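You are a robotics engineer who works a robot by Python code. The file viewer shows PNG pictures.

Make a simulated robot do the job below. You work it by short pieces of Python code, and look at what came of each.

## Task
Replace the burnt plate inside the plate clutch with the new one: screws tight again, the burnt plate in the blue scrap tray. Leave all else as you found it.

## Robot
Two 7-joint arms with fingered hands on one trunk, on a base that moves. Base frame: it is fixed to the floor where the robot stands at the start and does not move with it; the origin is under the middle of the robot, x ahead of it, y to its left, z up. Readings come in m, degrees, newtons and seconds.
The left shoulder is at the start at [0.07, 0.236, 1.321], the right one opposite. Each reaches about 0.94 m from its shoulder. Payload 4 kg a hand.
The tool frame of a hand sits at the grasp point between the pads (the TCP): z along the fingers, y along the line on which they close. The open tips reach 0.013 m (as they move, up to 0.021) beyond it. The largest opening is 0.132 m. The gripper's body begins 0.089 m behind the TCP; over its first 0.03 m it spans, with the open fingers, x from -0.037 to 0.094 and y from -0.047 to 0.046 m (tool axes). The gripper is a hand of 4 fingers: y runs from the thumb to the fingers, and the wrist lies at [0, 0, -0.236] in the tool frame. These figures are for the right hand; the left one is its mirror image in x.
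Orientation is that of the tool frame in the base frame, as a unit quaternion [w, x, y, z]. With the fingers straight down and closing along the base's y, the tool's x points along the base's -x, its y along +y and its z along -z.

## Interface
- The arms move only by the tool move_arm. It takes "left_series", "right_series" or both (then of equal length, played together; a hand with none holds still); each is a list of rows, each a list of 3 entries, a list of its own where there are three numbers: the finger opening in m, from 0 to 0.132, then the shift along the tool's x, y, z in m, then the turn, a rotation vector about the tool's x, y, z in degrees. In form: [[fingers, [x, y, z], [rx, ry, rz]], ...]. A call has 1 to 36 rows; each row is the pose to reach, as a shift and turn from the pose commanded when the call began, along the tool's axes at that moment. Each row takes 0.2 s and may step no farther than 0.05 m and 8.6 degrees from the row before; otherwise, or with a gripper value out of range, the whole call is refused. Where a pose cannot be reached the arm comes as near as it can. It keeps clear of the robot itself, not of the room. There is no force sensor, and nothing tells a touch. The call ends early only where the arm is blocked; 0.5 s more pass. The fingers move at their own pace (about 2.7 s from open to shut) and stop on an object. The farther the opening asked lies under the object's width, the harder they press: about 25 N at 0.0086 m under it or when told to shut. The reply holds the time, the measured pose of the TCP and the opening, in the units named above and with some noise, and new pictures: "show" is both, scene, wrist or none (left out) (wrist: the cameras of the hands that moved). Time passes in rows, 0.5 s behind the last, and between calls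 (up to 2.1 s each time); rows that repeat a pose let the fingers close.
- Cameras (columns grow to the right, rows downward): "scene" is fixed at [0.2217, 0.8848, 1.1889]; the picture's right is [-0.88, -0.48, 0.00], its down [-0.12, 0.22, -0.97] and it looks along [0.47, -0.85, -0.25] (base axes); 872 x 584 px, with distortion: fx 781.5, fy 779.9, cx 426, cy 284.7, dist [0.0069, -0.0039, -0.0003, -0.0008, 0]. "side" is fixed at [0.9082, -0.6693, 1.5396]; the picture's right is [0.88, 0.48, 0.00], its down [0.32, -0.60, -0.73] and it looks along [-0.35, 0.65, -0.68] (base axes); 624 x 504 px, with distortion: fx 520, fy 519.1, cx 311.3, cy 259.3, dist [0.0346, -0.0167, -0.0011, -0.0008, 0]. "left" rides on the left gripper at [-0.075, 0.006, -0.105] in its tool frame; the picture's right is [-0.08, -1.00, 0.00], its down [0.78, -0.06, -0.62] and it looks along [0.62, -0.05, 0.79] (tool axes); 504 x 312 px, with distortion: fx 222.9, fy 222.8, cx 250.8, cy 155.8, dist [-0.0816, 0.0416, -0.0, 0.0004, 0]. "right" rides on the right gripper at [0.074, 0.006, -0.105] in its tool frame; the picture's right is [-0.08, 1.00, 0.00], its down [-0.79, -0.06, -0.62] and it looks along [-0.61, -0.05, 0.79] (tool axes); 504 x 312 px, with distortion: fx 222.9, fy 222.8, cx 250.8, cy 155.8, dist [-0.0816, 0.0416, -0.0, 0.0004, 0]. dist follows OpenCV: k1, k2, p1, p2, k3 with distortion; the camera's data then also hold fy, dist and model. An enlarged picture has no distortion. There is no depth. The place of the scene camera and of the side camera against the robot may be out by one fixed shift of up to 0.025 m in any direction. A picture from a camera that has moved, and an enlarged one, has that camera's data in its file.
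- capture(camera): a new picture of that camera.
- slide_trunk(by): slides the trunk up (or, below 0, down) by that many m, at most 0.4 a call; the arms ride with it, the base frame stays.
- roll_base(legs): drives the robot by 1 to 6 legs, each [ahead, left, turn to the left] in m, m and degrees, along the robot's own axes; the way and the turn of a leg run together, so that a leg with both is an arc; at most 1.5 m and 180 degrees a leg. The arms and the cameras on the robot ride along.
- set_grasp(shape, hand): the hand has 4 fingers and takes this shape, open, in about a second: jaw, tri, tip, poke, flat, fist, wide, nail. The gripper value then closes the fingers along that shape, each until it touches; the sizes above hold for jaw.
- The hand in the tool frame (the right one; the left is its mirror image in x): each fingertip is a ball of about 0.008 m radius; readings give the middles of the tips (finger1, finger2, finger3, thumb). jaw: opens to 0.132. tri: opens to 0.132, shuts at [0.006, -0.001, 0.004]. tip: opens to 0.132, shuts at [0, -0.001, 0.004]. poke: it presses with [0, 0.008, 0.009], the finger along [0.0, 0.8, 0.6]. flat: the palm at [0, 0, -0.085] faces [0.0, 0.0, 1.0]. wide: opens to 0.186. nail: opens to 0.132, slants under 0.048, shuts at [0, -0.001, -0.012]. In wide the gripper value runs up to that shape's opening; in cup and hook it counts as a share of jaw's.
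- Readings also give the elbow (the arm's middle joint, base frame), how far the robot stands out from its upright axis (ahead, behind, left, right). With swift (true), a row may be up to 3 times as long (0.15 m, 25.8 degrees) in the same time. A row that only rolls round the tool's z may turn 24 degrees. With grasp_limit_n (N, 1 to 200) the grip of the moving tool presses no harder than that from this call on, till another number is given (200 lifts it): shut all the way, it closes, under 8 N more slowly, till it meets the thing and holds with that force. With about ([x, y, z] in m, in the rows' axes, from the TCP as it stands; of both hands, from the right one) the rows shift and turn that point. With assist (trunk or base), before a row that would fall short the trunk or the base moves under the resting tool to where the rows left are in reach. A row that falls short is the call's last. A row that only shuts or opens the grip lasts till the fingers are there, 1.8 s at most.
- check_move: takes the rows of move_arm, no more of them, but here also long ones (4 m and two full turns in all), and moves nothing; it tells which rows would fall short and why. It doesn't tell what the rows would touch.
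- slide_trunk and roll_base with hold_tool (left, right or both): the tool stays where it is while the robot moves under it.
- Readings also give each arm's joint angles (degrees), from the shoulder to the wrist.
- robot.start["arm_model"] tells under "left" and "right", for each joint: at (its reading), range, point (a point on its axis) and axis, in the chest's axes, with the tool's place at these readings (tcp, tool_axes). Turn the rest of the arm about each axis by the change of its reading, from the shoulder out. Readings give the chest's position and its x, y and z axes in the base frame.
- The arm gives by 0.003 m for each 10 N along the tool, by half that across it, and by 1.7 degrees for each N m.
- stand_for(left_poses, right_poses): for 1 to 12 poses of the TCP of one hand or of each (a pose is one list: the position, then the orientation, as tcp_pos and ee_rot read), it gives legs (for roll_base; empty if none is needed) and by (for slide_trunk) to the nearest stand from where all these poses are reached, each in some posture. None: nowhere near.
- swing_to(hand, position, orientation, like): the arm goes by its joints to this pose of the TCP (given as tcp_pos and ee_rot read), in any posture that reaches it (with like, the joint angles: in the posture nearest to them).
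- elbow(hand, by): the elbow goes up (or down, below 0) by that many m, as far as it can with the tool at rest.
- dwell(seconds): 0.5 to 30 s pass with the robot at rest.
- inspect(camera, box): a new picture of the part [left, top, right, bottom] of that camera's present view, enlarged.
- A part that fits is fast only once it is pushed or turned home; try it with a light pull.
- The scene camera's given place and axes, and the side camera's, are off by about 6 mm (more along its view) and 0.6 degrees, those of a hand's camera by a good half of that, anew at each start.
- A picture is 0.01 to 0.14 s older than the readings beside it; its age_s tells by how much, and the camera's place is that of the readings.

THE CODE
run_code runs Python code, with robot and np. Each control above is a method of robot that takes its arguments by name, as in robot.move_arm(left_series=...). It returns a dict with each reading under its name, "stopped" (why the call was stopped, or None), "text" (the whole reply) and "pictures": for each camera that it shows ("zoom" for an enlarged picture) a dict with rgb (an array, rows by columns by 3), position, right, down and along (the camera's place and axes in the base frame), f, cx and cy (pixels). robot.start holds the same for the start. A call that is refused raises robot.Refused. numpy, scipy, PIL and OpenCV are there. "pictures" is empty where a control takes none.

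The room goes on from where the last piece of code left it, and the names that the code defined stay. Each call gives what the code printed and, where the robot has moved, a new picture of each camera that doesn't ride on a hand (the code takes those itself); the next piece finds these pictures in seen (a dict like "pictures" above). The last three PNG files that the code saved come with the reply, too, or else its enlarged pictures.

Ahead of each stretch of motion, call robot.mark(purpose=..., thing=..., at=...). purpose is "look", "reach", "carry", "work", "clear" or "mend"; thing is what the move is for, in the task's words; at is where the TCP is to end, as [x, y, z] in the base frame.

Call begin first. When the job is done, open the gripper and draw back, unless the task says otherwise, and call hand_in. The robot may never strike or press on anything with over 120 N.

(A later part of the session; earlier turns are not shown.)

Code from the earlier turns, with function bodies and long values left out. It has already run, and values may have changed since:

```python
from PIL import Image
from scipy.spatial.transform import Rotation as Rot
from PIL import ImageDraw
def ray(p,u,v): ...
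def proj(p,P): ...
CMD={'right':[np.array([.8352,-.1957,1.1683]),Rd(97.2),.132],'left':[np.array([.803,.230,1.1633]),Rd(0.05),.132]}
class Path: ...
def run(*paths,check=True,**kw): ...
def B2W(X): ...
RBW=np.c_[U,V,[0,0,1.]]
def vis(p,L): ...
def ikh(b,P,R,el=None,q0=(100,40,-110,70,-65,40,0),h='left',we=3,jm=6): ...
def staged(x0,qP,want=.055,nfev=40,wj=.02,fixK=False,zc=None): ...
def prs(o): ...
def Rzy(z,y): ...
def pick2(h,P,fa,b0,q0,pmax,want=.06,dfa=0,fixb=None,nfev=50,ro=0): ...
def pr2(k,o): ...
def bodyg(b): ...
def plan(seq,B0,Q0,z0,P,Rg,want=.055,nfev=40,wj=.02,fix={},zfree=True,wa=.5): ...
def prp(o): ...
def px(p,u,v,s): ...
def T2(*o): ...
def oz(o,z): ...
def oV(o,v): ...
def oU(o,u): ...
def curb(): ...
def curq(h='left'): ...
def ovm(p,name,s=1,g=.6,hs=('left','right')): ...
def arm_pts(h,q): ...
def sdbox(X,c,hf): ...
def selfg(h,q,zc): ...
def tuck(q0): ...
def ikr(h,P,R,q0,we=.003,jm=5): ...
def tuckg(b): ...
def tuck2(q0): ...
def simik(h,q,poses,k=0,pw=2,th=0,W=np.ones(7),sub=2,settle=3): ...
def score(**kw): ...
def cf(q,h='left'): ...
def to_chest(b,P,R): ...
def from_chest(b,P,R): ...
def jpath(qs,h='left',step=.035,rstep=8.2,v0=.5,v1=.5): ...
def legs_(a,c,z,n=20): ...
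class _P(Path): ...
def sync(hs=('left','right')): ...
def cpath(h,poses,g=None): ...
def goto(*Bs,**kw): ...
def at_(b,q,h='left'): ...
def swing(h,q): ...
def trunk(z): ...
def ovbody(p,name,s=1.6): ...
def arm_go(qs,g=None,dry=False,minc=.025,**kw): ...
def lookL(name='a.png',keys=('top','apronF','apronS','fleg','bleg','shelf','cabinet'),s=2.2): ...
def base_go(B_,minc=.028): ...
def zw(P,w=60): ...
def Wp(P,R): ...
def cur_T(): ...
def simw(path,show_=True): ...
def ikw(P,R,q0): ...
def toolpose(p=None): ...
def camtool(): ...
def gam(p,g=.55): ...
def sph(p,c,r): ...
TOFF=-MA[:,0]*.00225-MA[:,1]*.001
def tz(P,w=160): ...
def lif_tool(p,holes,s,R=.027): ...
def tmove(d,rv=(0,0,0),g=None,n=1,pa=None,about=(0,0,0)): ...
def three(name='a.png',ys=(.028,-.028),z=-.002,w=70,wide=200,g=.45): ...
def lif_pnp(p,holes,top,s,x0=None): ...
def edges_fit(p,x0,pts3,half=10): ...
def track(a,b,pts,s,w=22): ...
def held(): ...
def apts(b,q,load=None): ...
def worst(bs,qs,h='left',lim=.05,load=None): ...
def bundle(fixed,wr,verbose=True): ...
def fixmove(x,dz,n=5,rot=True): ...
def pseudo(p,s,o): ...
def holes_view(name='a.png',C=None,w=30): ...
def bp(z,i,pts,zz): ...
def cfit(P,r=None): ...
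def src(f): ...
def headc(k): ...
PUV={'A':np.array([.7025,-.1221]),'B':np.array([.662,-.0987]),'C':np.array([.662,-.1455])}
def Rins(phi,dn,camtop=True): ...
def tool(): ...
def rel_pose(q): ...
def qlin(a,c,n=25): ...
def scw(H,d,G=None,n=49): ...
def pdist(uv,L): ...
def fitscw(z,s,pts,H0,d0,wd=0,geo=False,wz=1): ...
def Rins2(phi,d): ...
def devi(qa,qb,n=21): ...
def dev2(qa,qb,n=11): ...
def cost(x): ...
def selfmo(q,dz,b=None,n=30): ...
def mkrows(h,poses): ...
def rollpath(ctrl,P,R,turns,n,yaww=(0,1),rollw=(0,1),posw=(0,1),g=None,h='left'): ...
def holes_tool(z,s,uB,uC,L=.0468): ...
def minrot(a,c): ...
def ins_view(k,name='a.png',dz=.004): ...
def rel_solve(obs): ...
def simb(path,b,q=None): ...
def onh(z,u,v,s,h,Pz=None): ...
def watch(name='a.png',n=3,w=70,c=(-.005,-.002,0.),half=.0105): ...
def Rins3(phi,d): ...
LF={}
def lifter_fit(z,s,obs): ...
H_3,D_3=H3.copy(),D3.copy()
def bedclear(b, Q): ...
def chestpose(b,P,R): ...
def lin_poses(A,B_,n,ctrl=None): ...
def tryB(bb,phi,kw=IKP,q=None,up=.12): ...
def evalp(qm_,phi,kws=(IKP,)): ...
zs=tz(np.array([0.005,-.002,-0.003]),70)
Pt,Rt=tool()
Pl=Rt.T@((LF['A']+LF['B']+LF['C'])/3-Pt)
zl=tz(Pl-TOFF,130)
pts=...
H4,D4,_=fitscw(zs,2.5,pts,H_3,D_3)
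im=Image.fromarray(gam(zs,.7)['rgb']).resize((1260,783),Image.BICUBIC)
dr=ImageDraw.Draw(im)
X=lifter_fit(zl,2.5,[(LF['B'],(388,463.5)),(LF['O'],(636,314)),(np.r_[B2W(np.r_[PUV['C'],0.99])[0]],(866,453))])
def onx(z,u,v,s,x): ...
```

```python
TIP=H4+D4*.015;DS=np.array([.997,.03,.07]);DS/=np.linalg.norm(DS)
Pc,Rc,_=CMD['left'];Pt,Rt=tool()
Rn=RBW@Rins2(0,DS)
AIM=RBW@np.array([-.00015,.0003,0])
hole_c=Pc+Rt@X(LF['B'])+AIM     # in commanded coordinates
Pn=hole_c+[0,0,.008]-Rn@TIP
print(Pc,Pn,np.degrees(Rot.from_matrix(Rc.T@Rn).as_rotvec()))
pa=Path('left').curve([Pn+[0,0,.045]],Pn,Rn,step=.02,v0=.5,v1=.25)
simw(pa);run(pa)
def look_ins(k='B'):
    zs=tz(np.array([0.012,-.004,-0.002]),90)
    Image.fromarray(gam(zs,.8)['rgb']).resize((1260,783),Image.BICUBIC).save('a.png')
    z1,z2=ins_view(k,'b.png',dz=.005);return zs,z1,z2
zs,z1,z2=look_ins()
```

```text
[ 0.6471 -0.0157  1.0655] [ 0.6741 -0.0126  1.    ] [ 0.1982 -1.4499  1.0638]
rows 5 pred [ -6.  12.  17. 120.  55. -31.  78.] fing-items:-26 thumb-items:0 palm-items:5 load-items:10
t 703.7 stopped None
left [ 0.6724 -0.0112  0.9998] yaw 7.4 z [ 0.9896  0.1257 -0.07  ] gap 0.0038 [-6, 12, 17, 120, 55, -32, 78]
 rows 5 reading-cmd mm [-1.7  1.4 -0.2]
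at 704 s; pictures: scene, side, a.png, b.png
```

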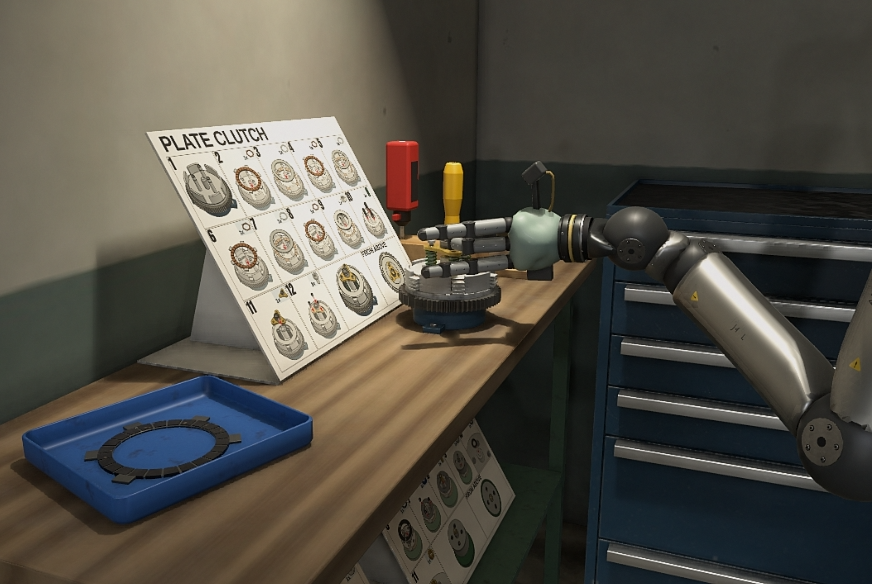

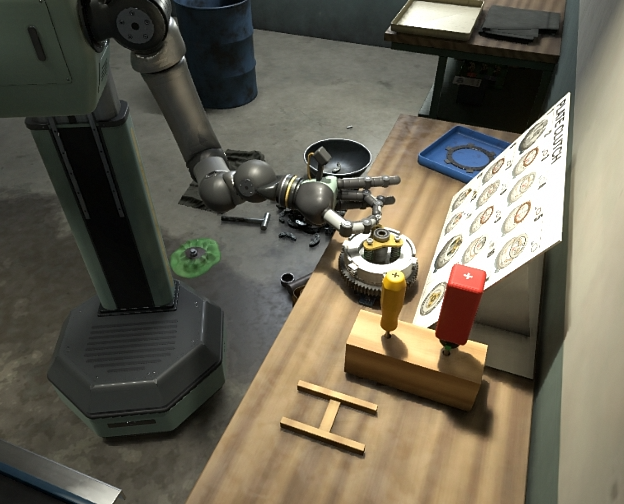

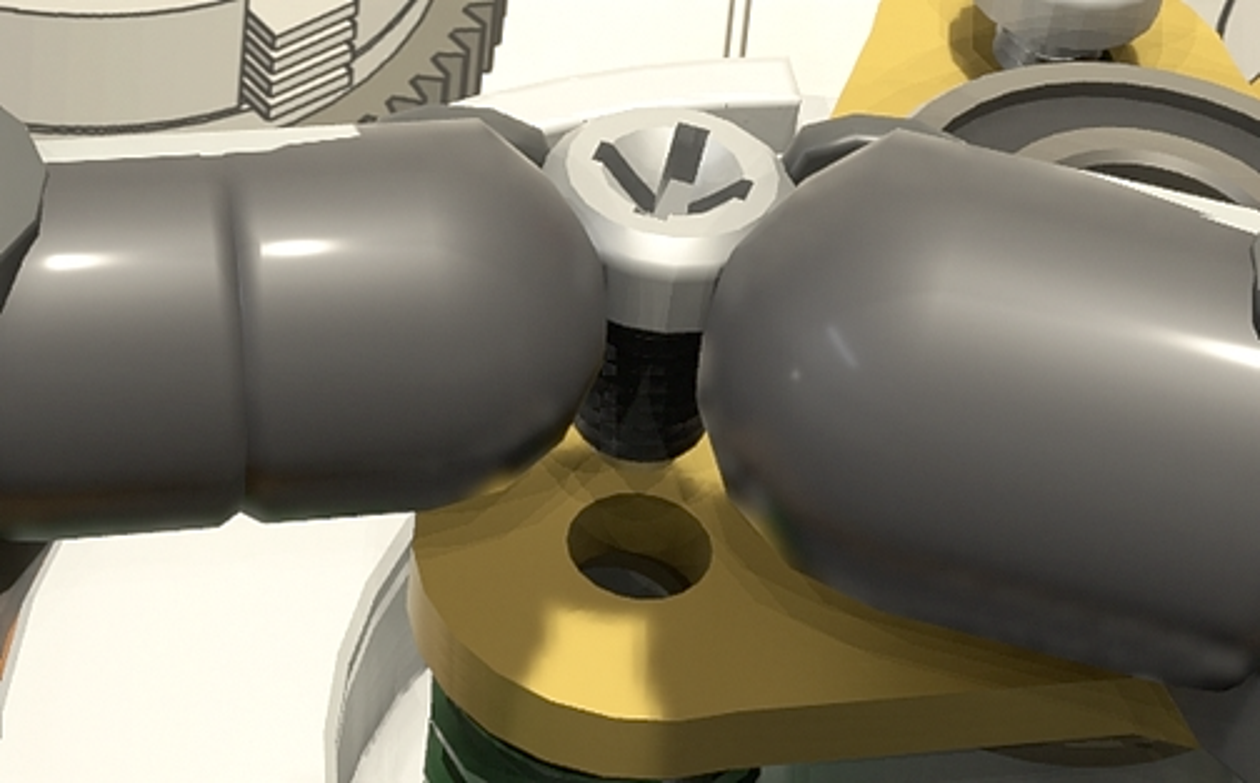

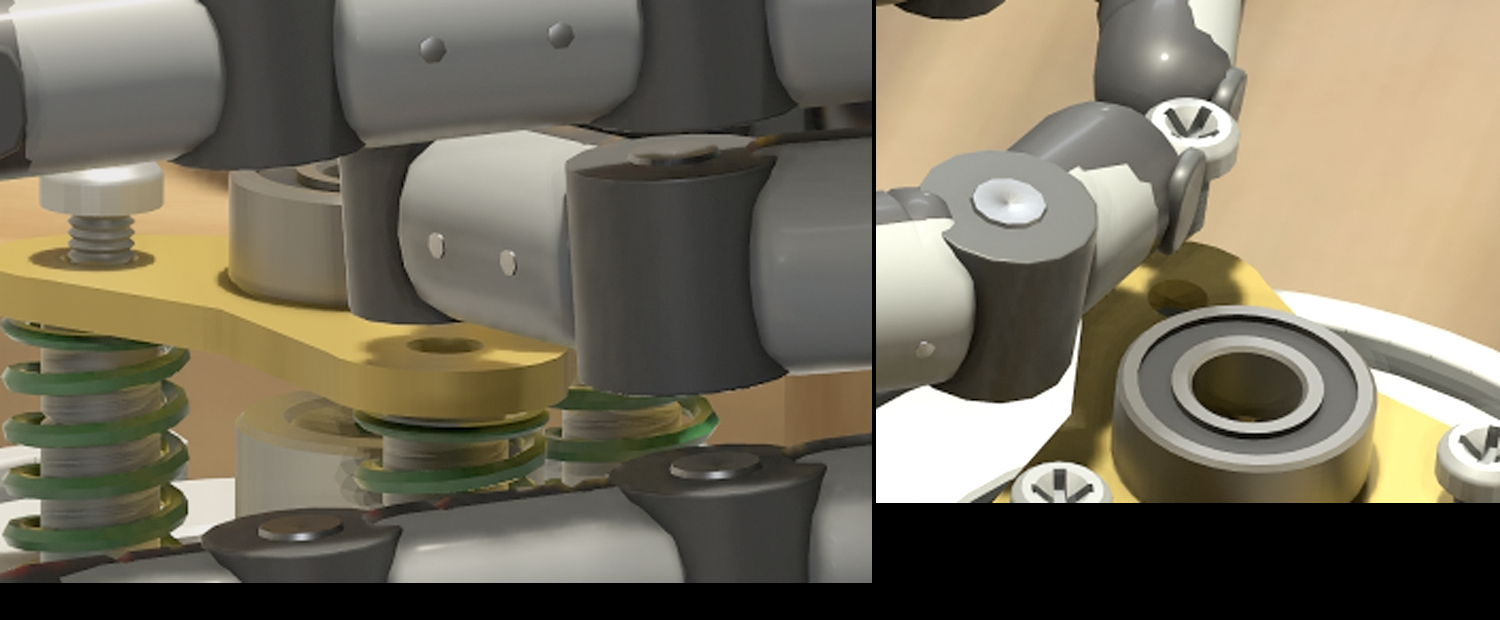

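```python
def pxs(z,u,v,s): return ((u+.5)/s-.5,(v+.5)/s-.5)
Pt,Rt=tool();dn=Rt.T@[0,0,-1]
Hh=TIP+dn*.008
x=rel_solve([(zs,pxs(zs,672,173,2.5),pxs(zs,639.5,546,2.5),Rt,Hh,1),(z2,(314,122),(301,297),np.eye(3),LF['B'],1)])
dW=RBW.T@Rt@D4;print('axis',dW.round(3),'tip-hole',((x+dW*.015)*1000).round(2))
pts={0:[(566,168),(580,135),(620,114),(665,109),(720,118),(765,150),(778,182),(765,212),(730,231),(680,237),(625,226),(583,200)],2:[(610,321),(645,329),(680,332),(700,331)],3:[(577,430),(598,450),(635,461),(670,459),(698,442)]}
H6,D6,_=fitscw(zs,2.5,pts,H4,D4)
im=Image.fromarray(gam(zs,.6)['rgb']).resize((1260,783),Image.BICUBIC);dr=ImageDraw.Draw(im)
for L in scw(H6,D6):
    u=(proj(zs,L)+.5)*2.5-.5;dr.line([tuple(p) for p in u],fill=(255,0,0))
im.save('a.png')
```

```text
tip-hole mm (U,V,z) [-1.05  1.48 23.09] res [0.08 0.08]
axis [-0.022 -0.021 -1.   ] tip-hole [-1.38  1.17  8.1 ]
H [-1.03 -2.51 -2.24] d [0.999 0.013 0.05 ] tip [13.95 -2.31 -1.48] rms 0.39
at 704 s; pictures: a.png
```

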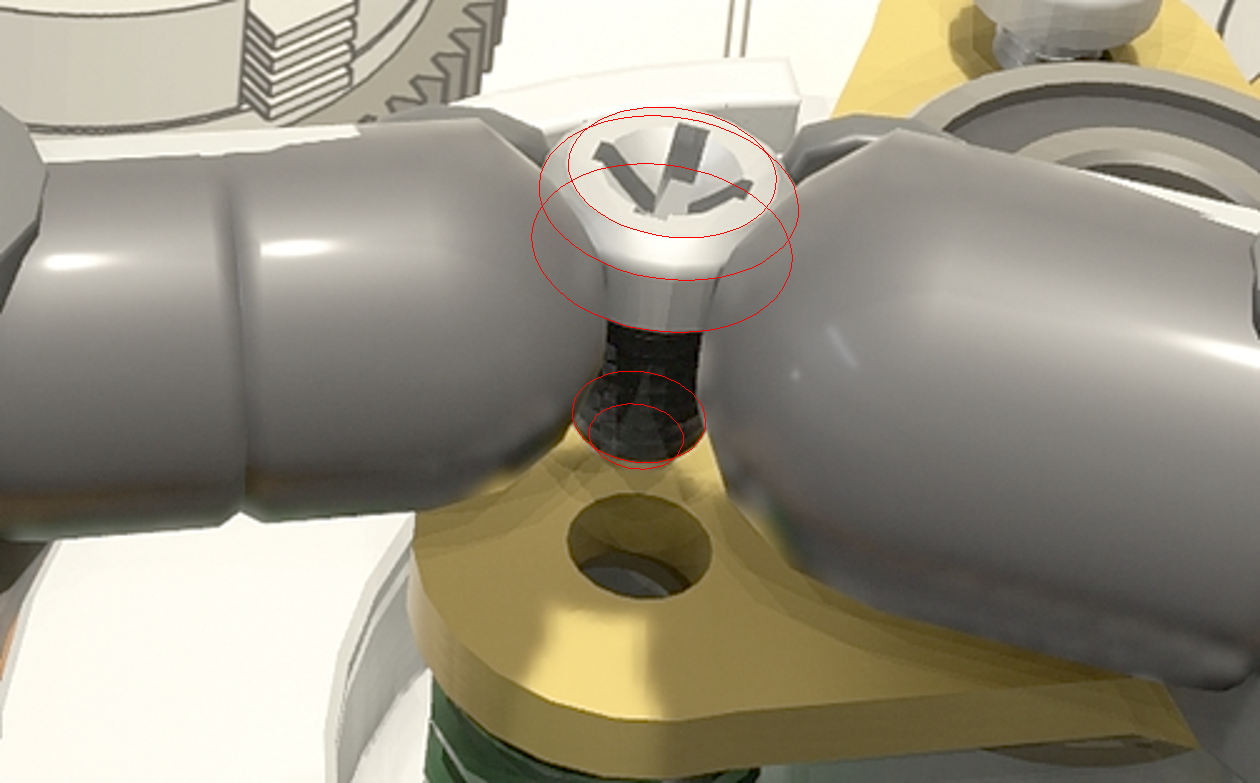

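```python
d=RBW@np.array([.0012,-.00085,0])
P0=CMD['left'][0].copy()
run(Path('left').to(P0+d+[0,0,-.004],n=1).to(P0+d+[0,0,-.007],n=1),check=False)
zs,z1,z2=look_ins()
```

```text
t 704.5 stopped None
left [ 0.6759 -0.0121  0.9936] yaw 7.3 z [ 0.9899  0.1243 -0.0685] gap 0.0038 [-6, 12, 17, 119, 54, -31, 79]
 rows 2 reading-cmd mm [0.5 1.2 0.6]
at 704 s; pictures: scene, side, a.png, b.png
```

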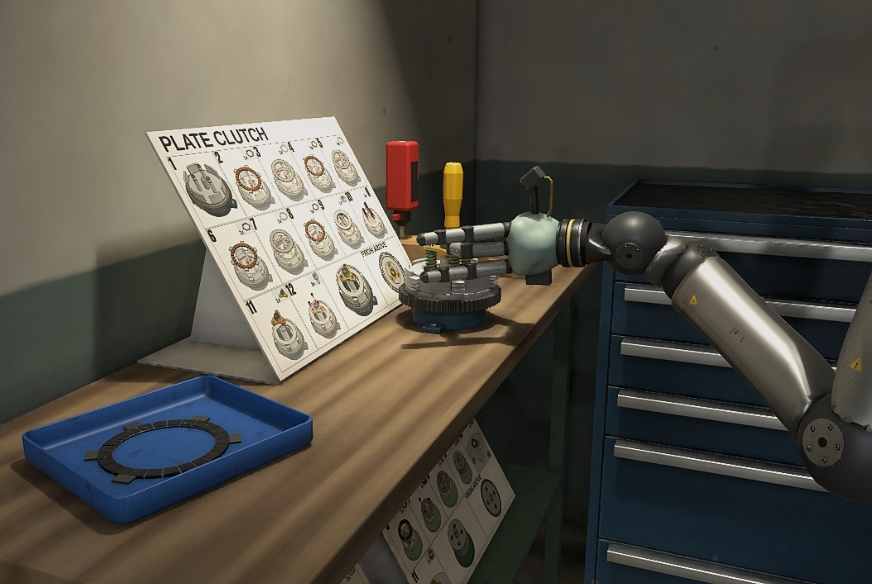

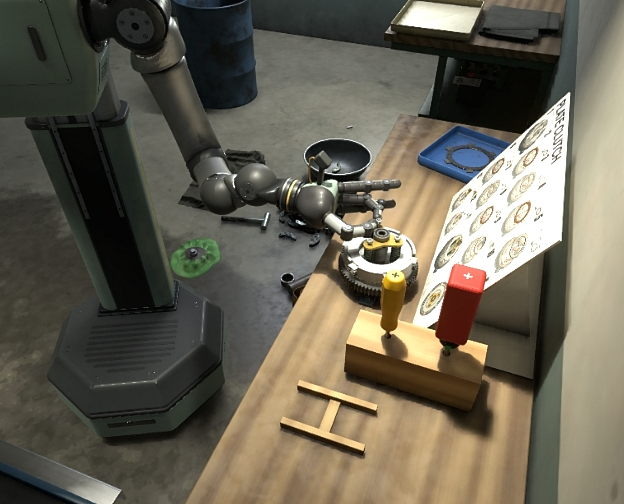

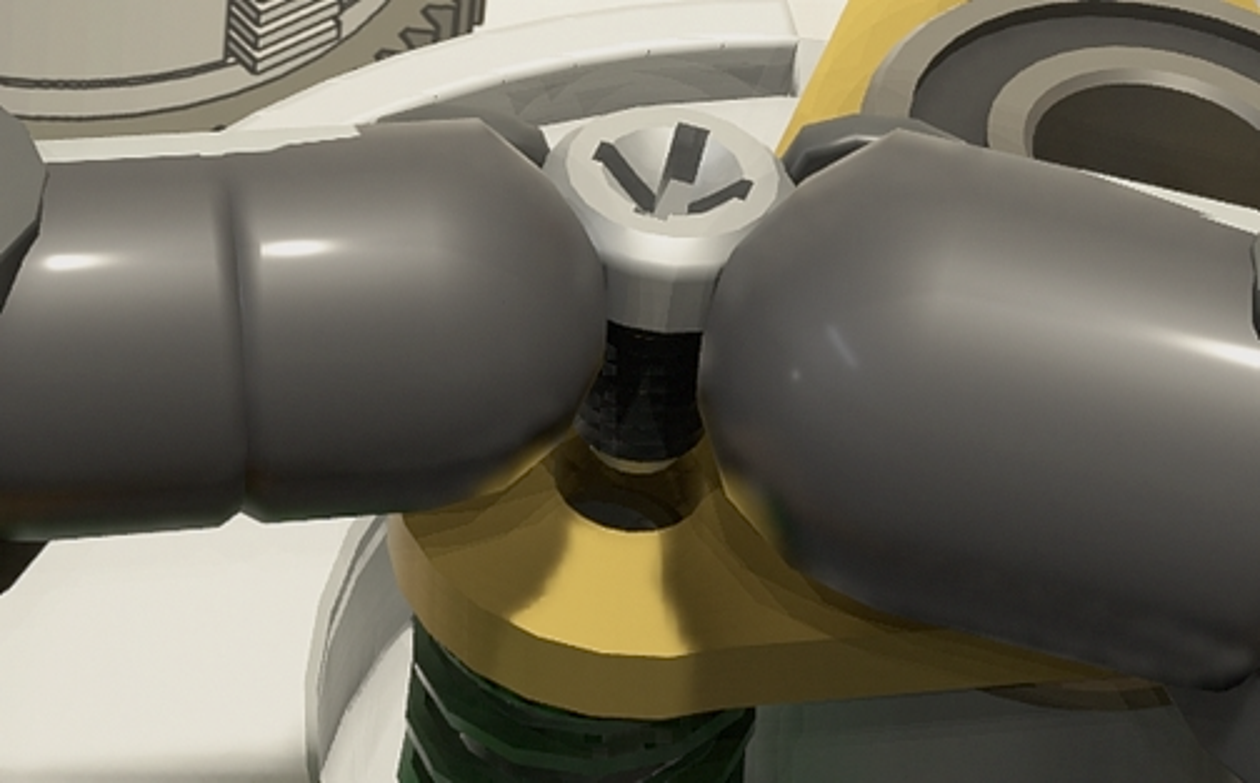

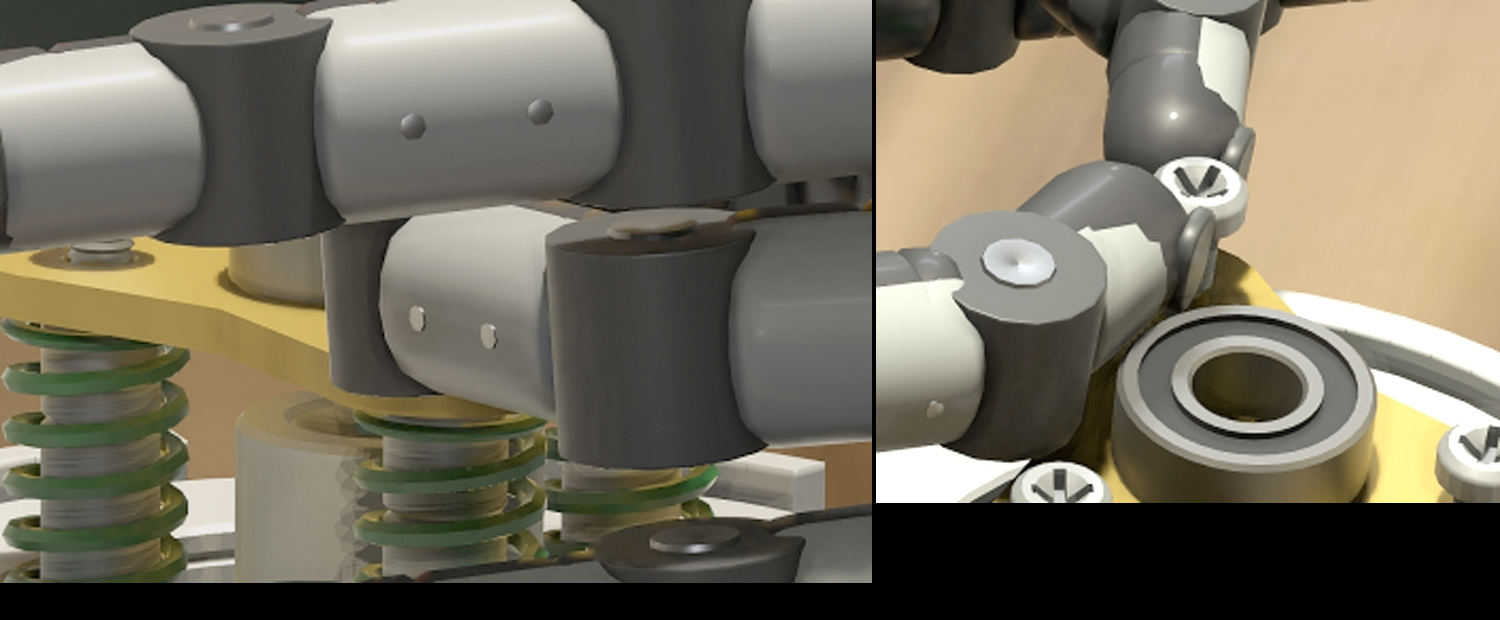

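```python
Pt,Rt=tool();dn=Rt.T@[0,0,-1]
x=rel_solve([(zs,pxs(zs,672,173,2.5),pxs(zs,630,479,2.5),Rt,TIP+dn*.0015,1),(z2,(323,181),(301,297),np.eye(3),LF['B'],1)])
dW=RBW.T@Rt@D6;print('axis',dW.round(3),'tip-hole',((x+dW*.015)*1000).round(2))
```

```text
tip-hole mm (U,V,z) [ 1.07  0.15 16.67] res [0.12 0.12]
axis [-0.018 -0.018 -1.   ] tip-hole [ 0.8  -0.13  1.68]
at 704 s; pictures: none, as the robot has not moved
```

```python
d=RBW@np.array([-.0007,.00035,0])
P0=CMD['left'][0].copy()
run(Path('left').to(P0+d+[0,0,-.0008],n=1).to(P0+d+[0,0,-.0027],n=1),check=False)
zs,z1,z2=look_ins()
```

```text
t 705.1 stopped None
left [ 0.6752 -0.0112  0.9908] yaw 7.3 z [ 0.9898  0.1244 -0.0699] gap 0.0038 [-6, 12, 17, 119, 54, -31, 79]
 rows 2 reading-cmd mm [0.5 1.8 0.5]
at 705 s; pictures: scene, side, a.png, b.png
```

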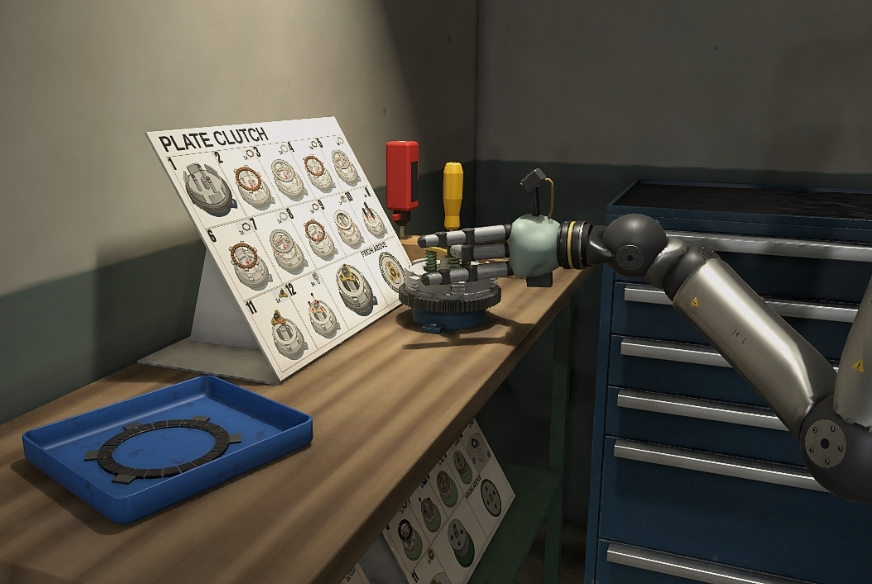

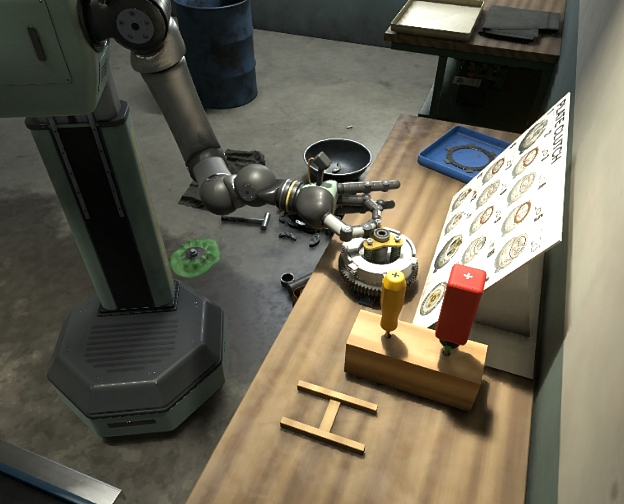

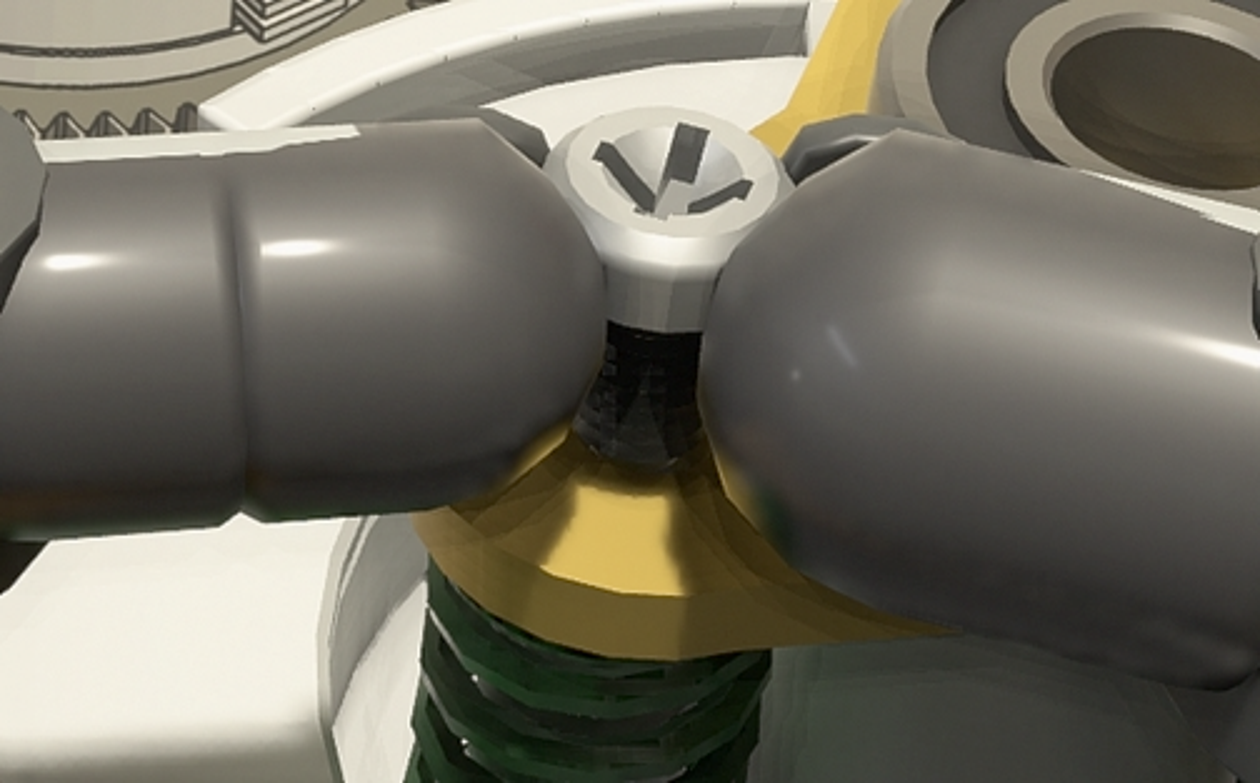

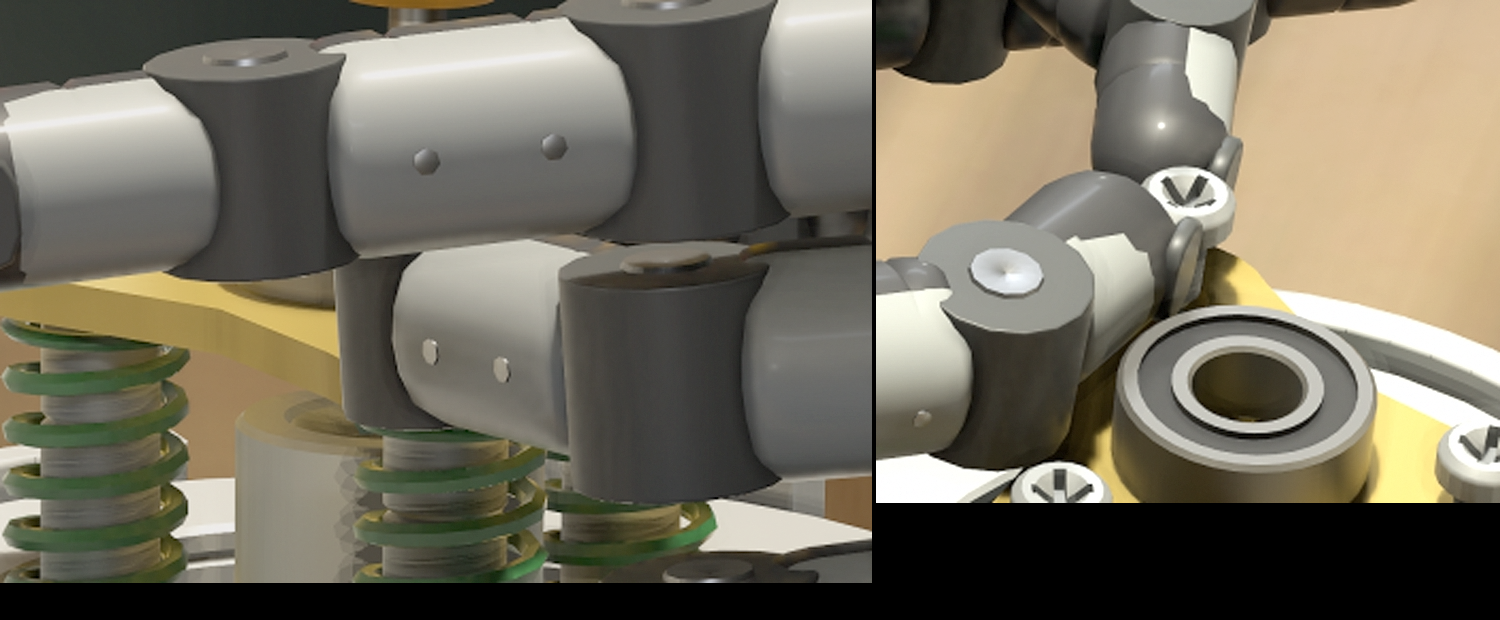

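```python
Pt,Rt=tool();dn=Rt.T@[0,0,-1]
x=rel_solve([(zs,pxs(zs,672,173,2.5),pxs(zs,644,413,2.5),Rt,TIP-dn*.001,1),(z2,(312,191),(301,297),np.eye(3),LF['B'],1)])
dW=RBW.T@Rt@D6;print('axis',dW.round(3),'tip-hole',((x+dW*.015)*1000).round(2))
zq=tz(np.array([0.012,-.002,-0.002]),42)
Image.fromarray(gam(zq,.45)['rgb']).resize((1260,783),Image.BICUBIC).save('a.png')
```

```text
tip-hole mm (U,V,z) [-0.36  0.66 14.19] res [0.21 0.21]
axis [-0.02  -0.018 -1.   ] tip-hole [-0.65  0.39 -0.8 ]
at 705 s; pictures: a.png
```

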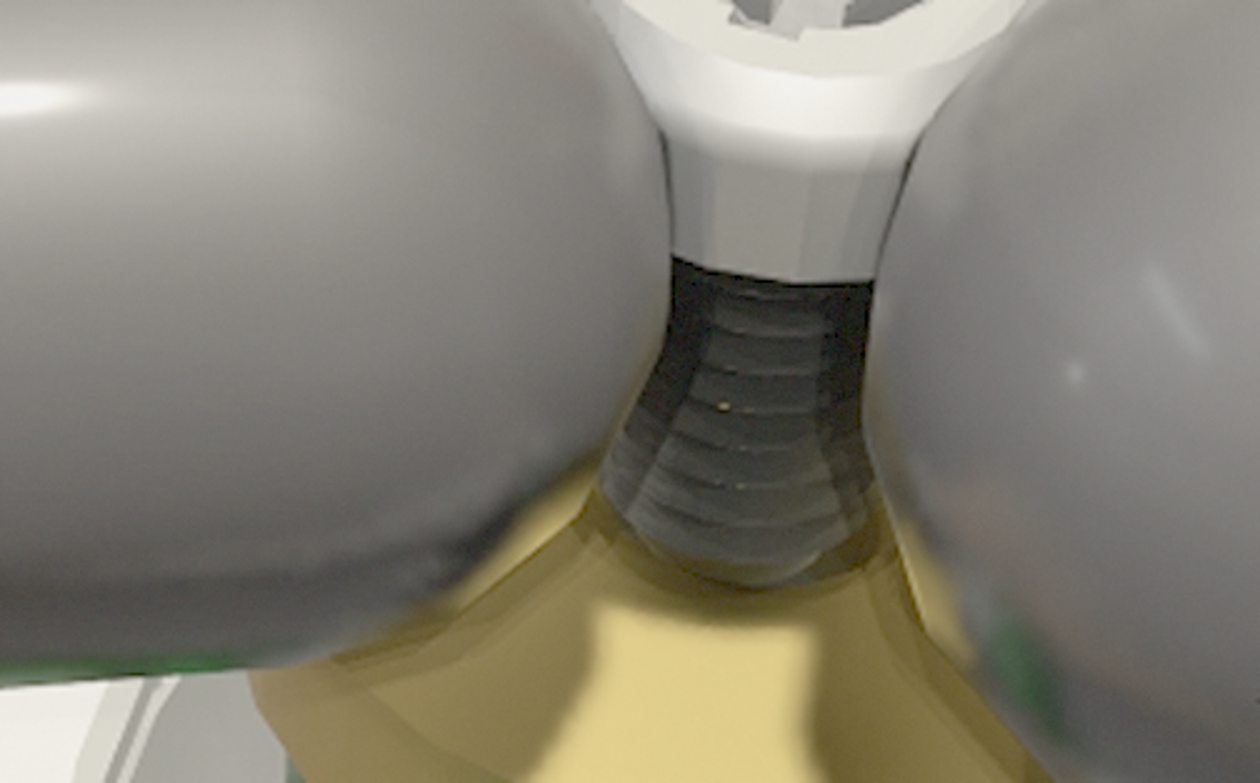

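```python
d=RBW@np.array([.0003,-.00015,0])
P0=CMD['left'][0].copy()
run(Path('left').to(P0+d+[0,0,-.0015],n=1).to(P0+d+[0,0,-.0035],n=1),check=False)
zs,z1,z2=look_ins()
```

```text
t 705.9 stopped None
left [ 0.6739 -0.0113  0.9891] yaw 7.2 z [ 0.9901  0.123  -0.0672] gap 0.0038 [-7, 12, 17, 119, 54, -30, 80]
 rows 2 reading-cmd mm [-1.1  1.8  2.3]
at 706 s; pictures: scene, side, a.png, b.png
```

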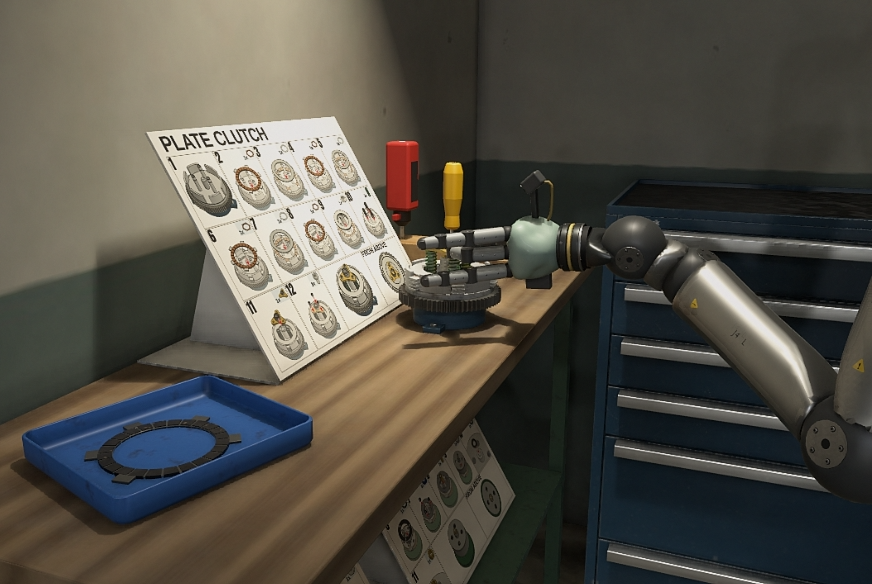

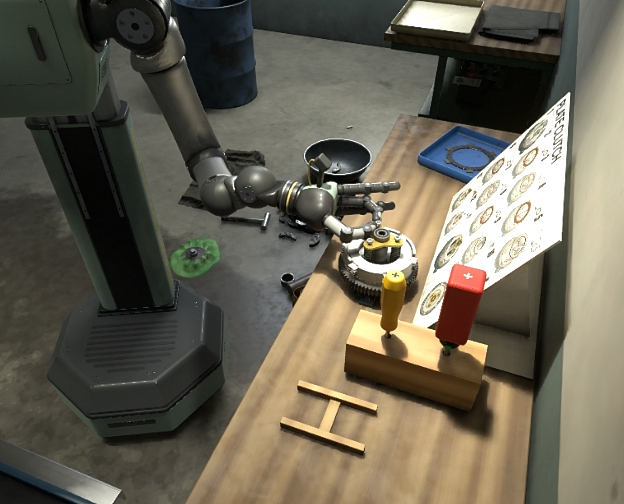

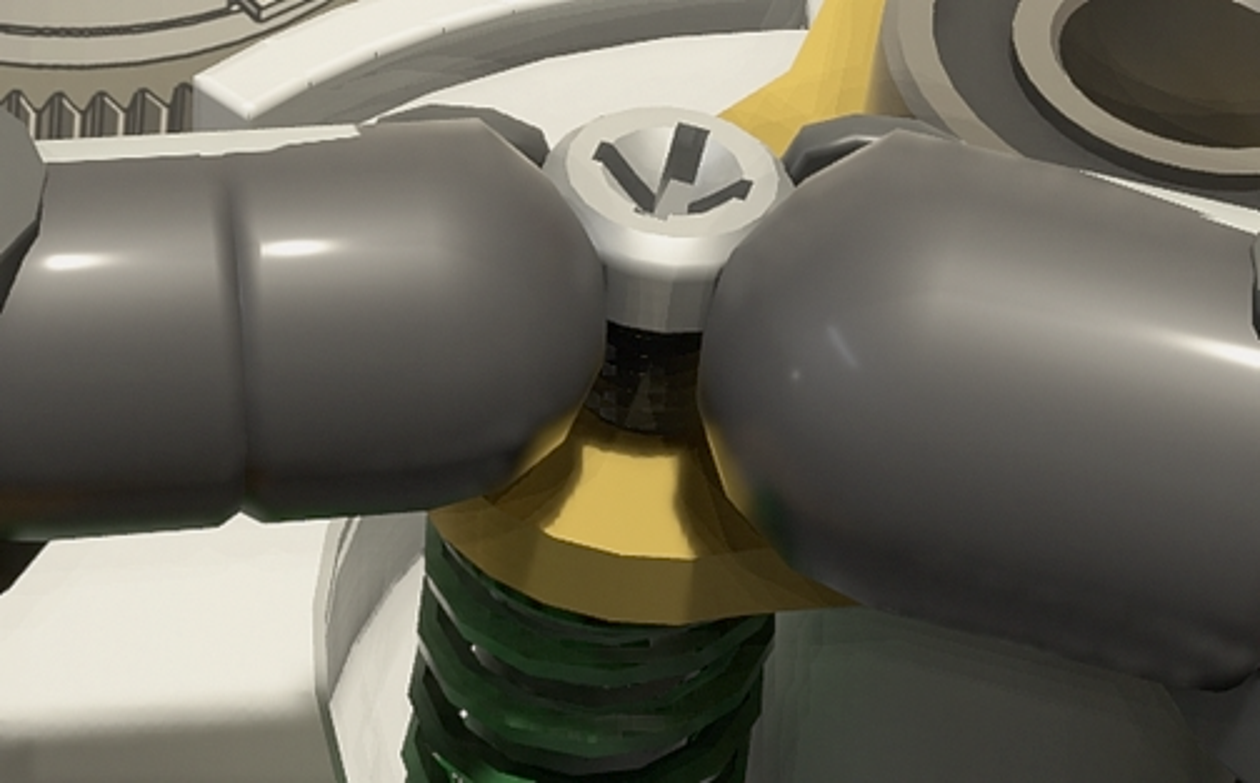

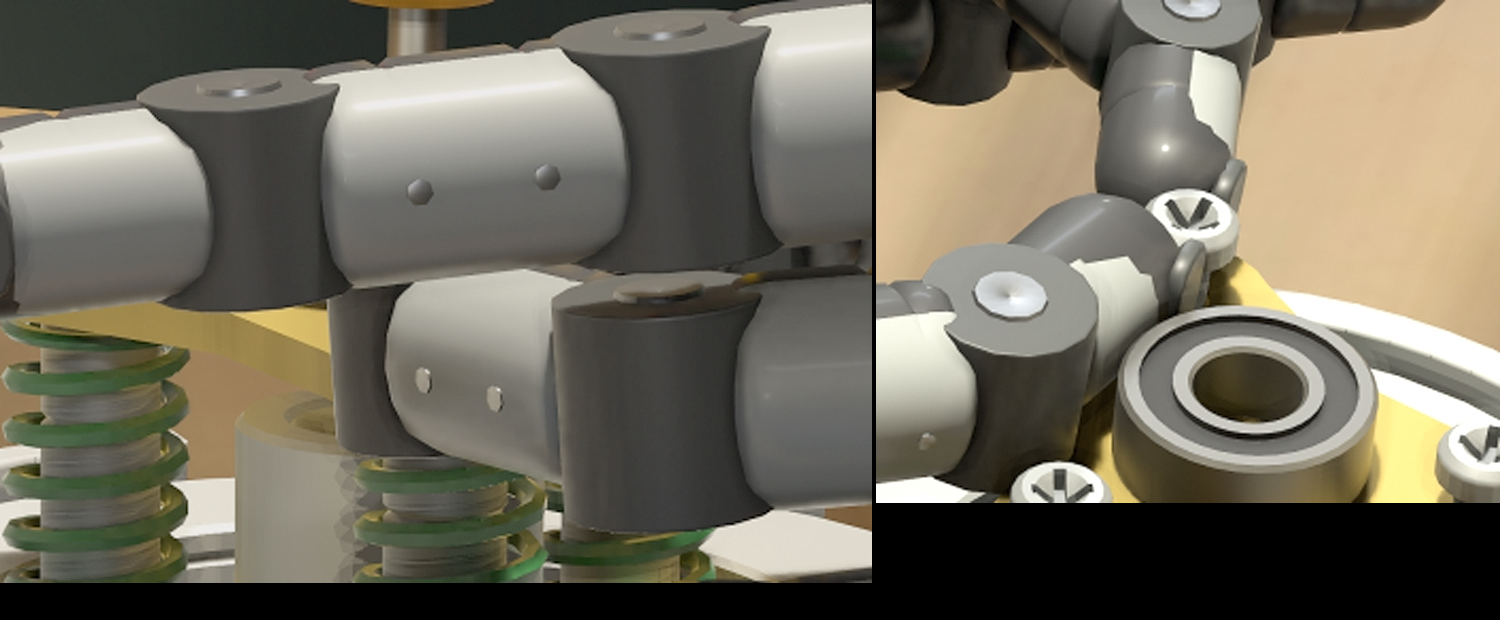

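```python
Pt,Rt=tool();dn=Rt.T@[0,0,-1]
x=rel_solve([(zs,pxs(zs,672,173,2.5),pxs(zs,650,377,2.5),Rt,TIP-dn*.004,1),(z2,(315,214),(301,297),np.eye(3),LF['B'],1)])
dW=RBW.T@Rt@D6;print('axis',dW.round(3),'tip-hole',((x+dW*.015)*1000).round(2))
z1,z2=ins_view('B','b.png',dz=.005)
```

```text
tip-hole mm (U,V,z) [ 0.33  0.55 11.31] res [0.15 0.15]
axis [-0.017 -0.02  -1.   ] tip-hole [ 0.07  0.26 -3.69]
at 706 s; pictures: b.png
```

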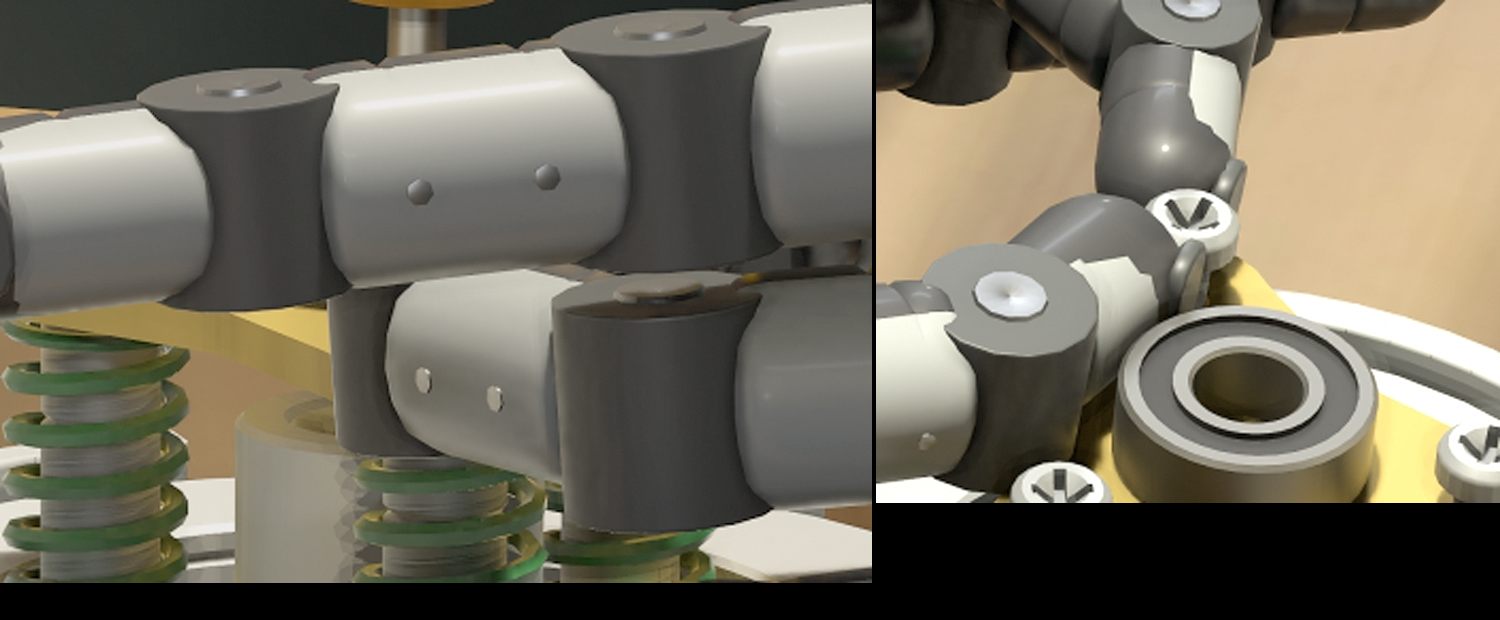

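```python
P0=CMD['left'][0].copy()
run(Path('left').to(P0+[0,0,-.0008],n=1),check=False)
robot.mark(purpose='clear',thing='third clutch screw',at=[float(x) for x in P0+[0,0,.05]])
run(Path('left').grip(.012,1),check=False)
zs,z1,z2=look_ins()
```

```text
t 706.5 stopped None
left [ 0.6742 -0.0115  0.9888] yaw 7.3 z [ 0.9898  0.1243 -0.0701] gap 0.0031 [-7, 12, 17, 119, 54, -30, 80]
 rows 1 reading-cmd mm [-0.8  1.6  2.8]
t 707.8 stopped None
left [ 0.6739 -0.011   0.9886] yaw 7.1 z [ 0.9902  0.1215 -0.0684] gap 0.0119 [-7, 12, 17, 119, 54, -30, 80]
 rows 1 reading-cmd mm [-1.1  2.1  2.6]
at 708 s; pictures: scene, side, a.png, b.png
```

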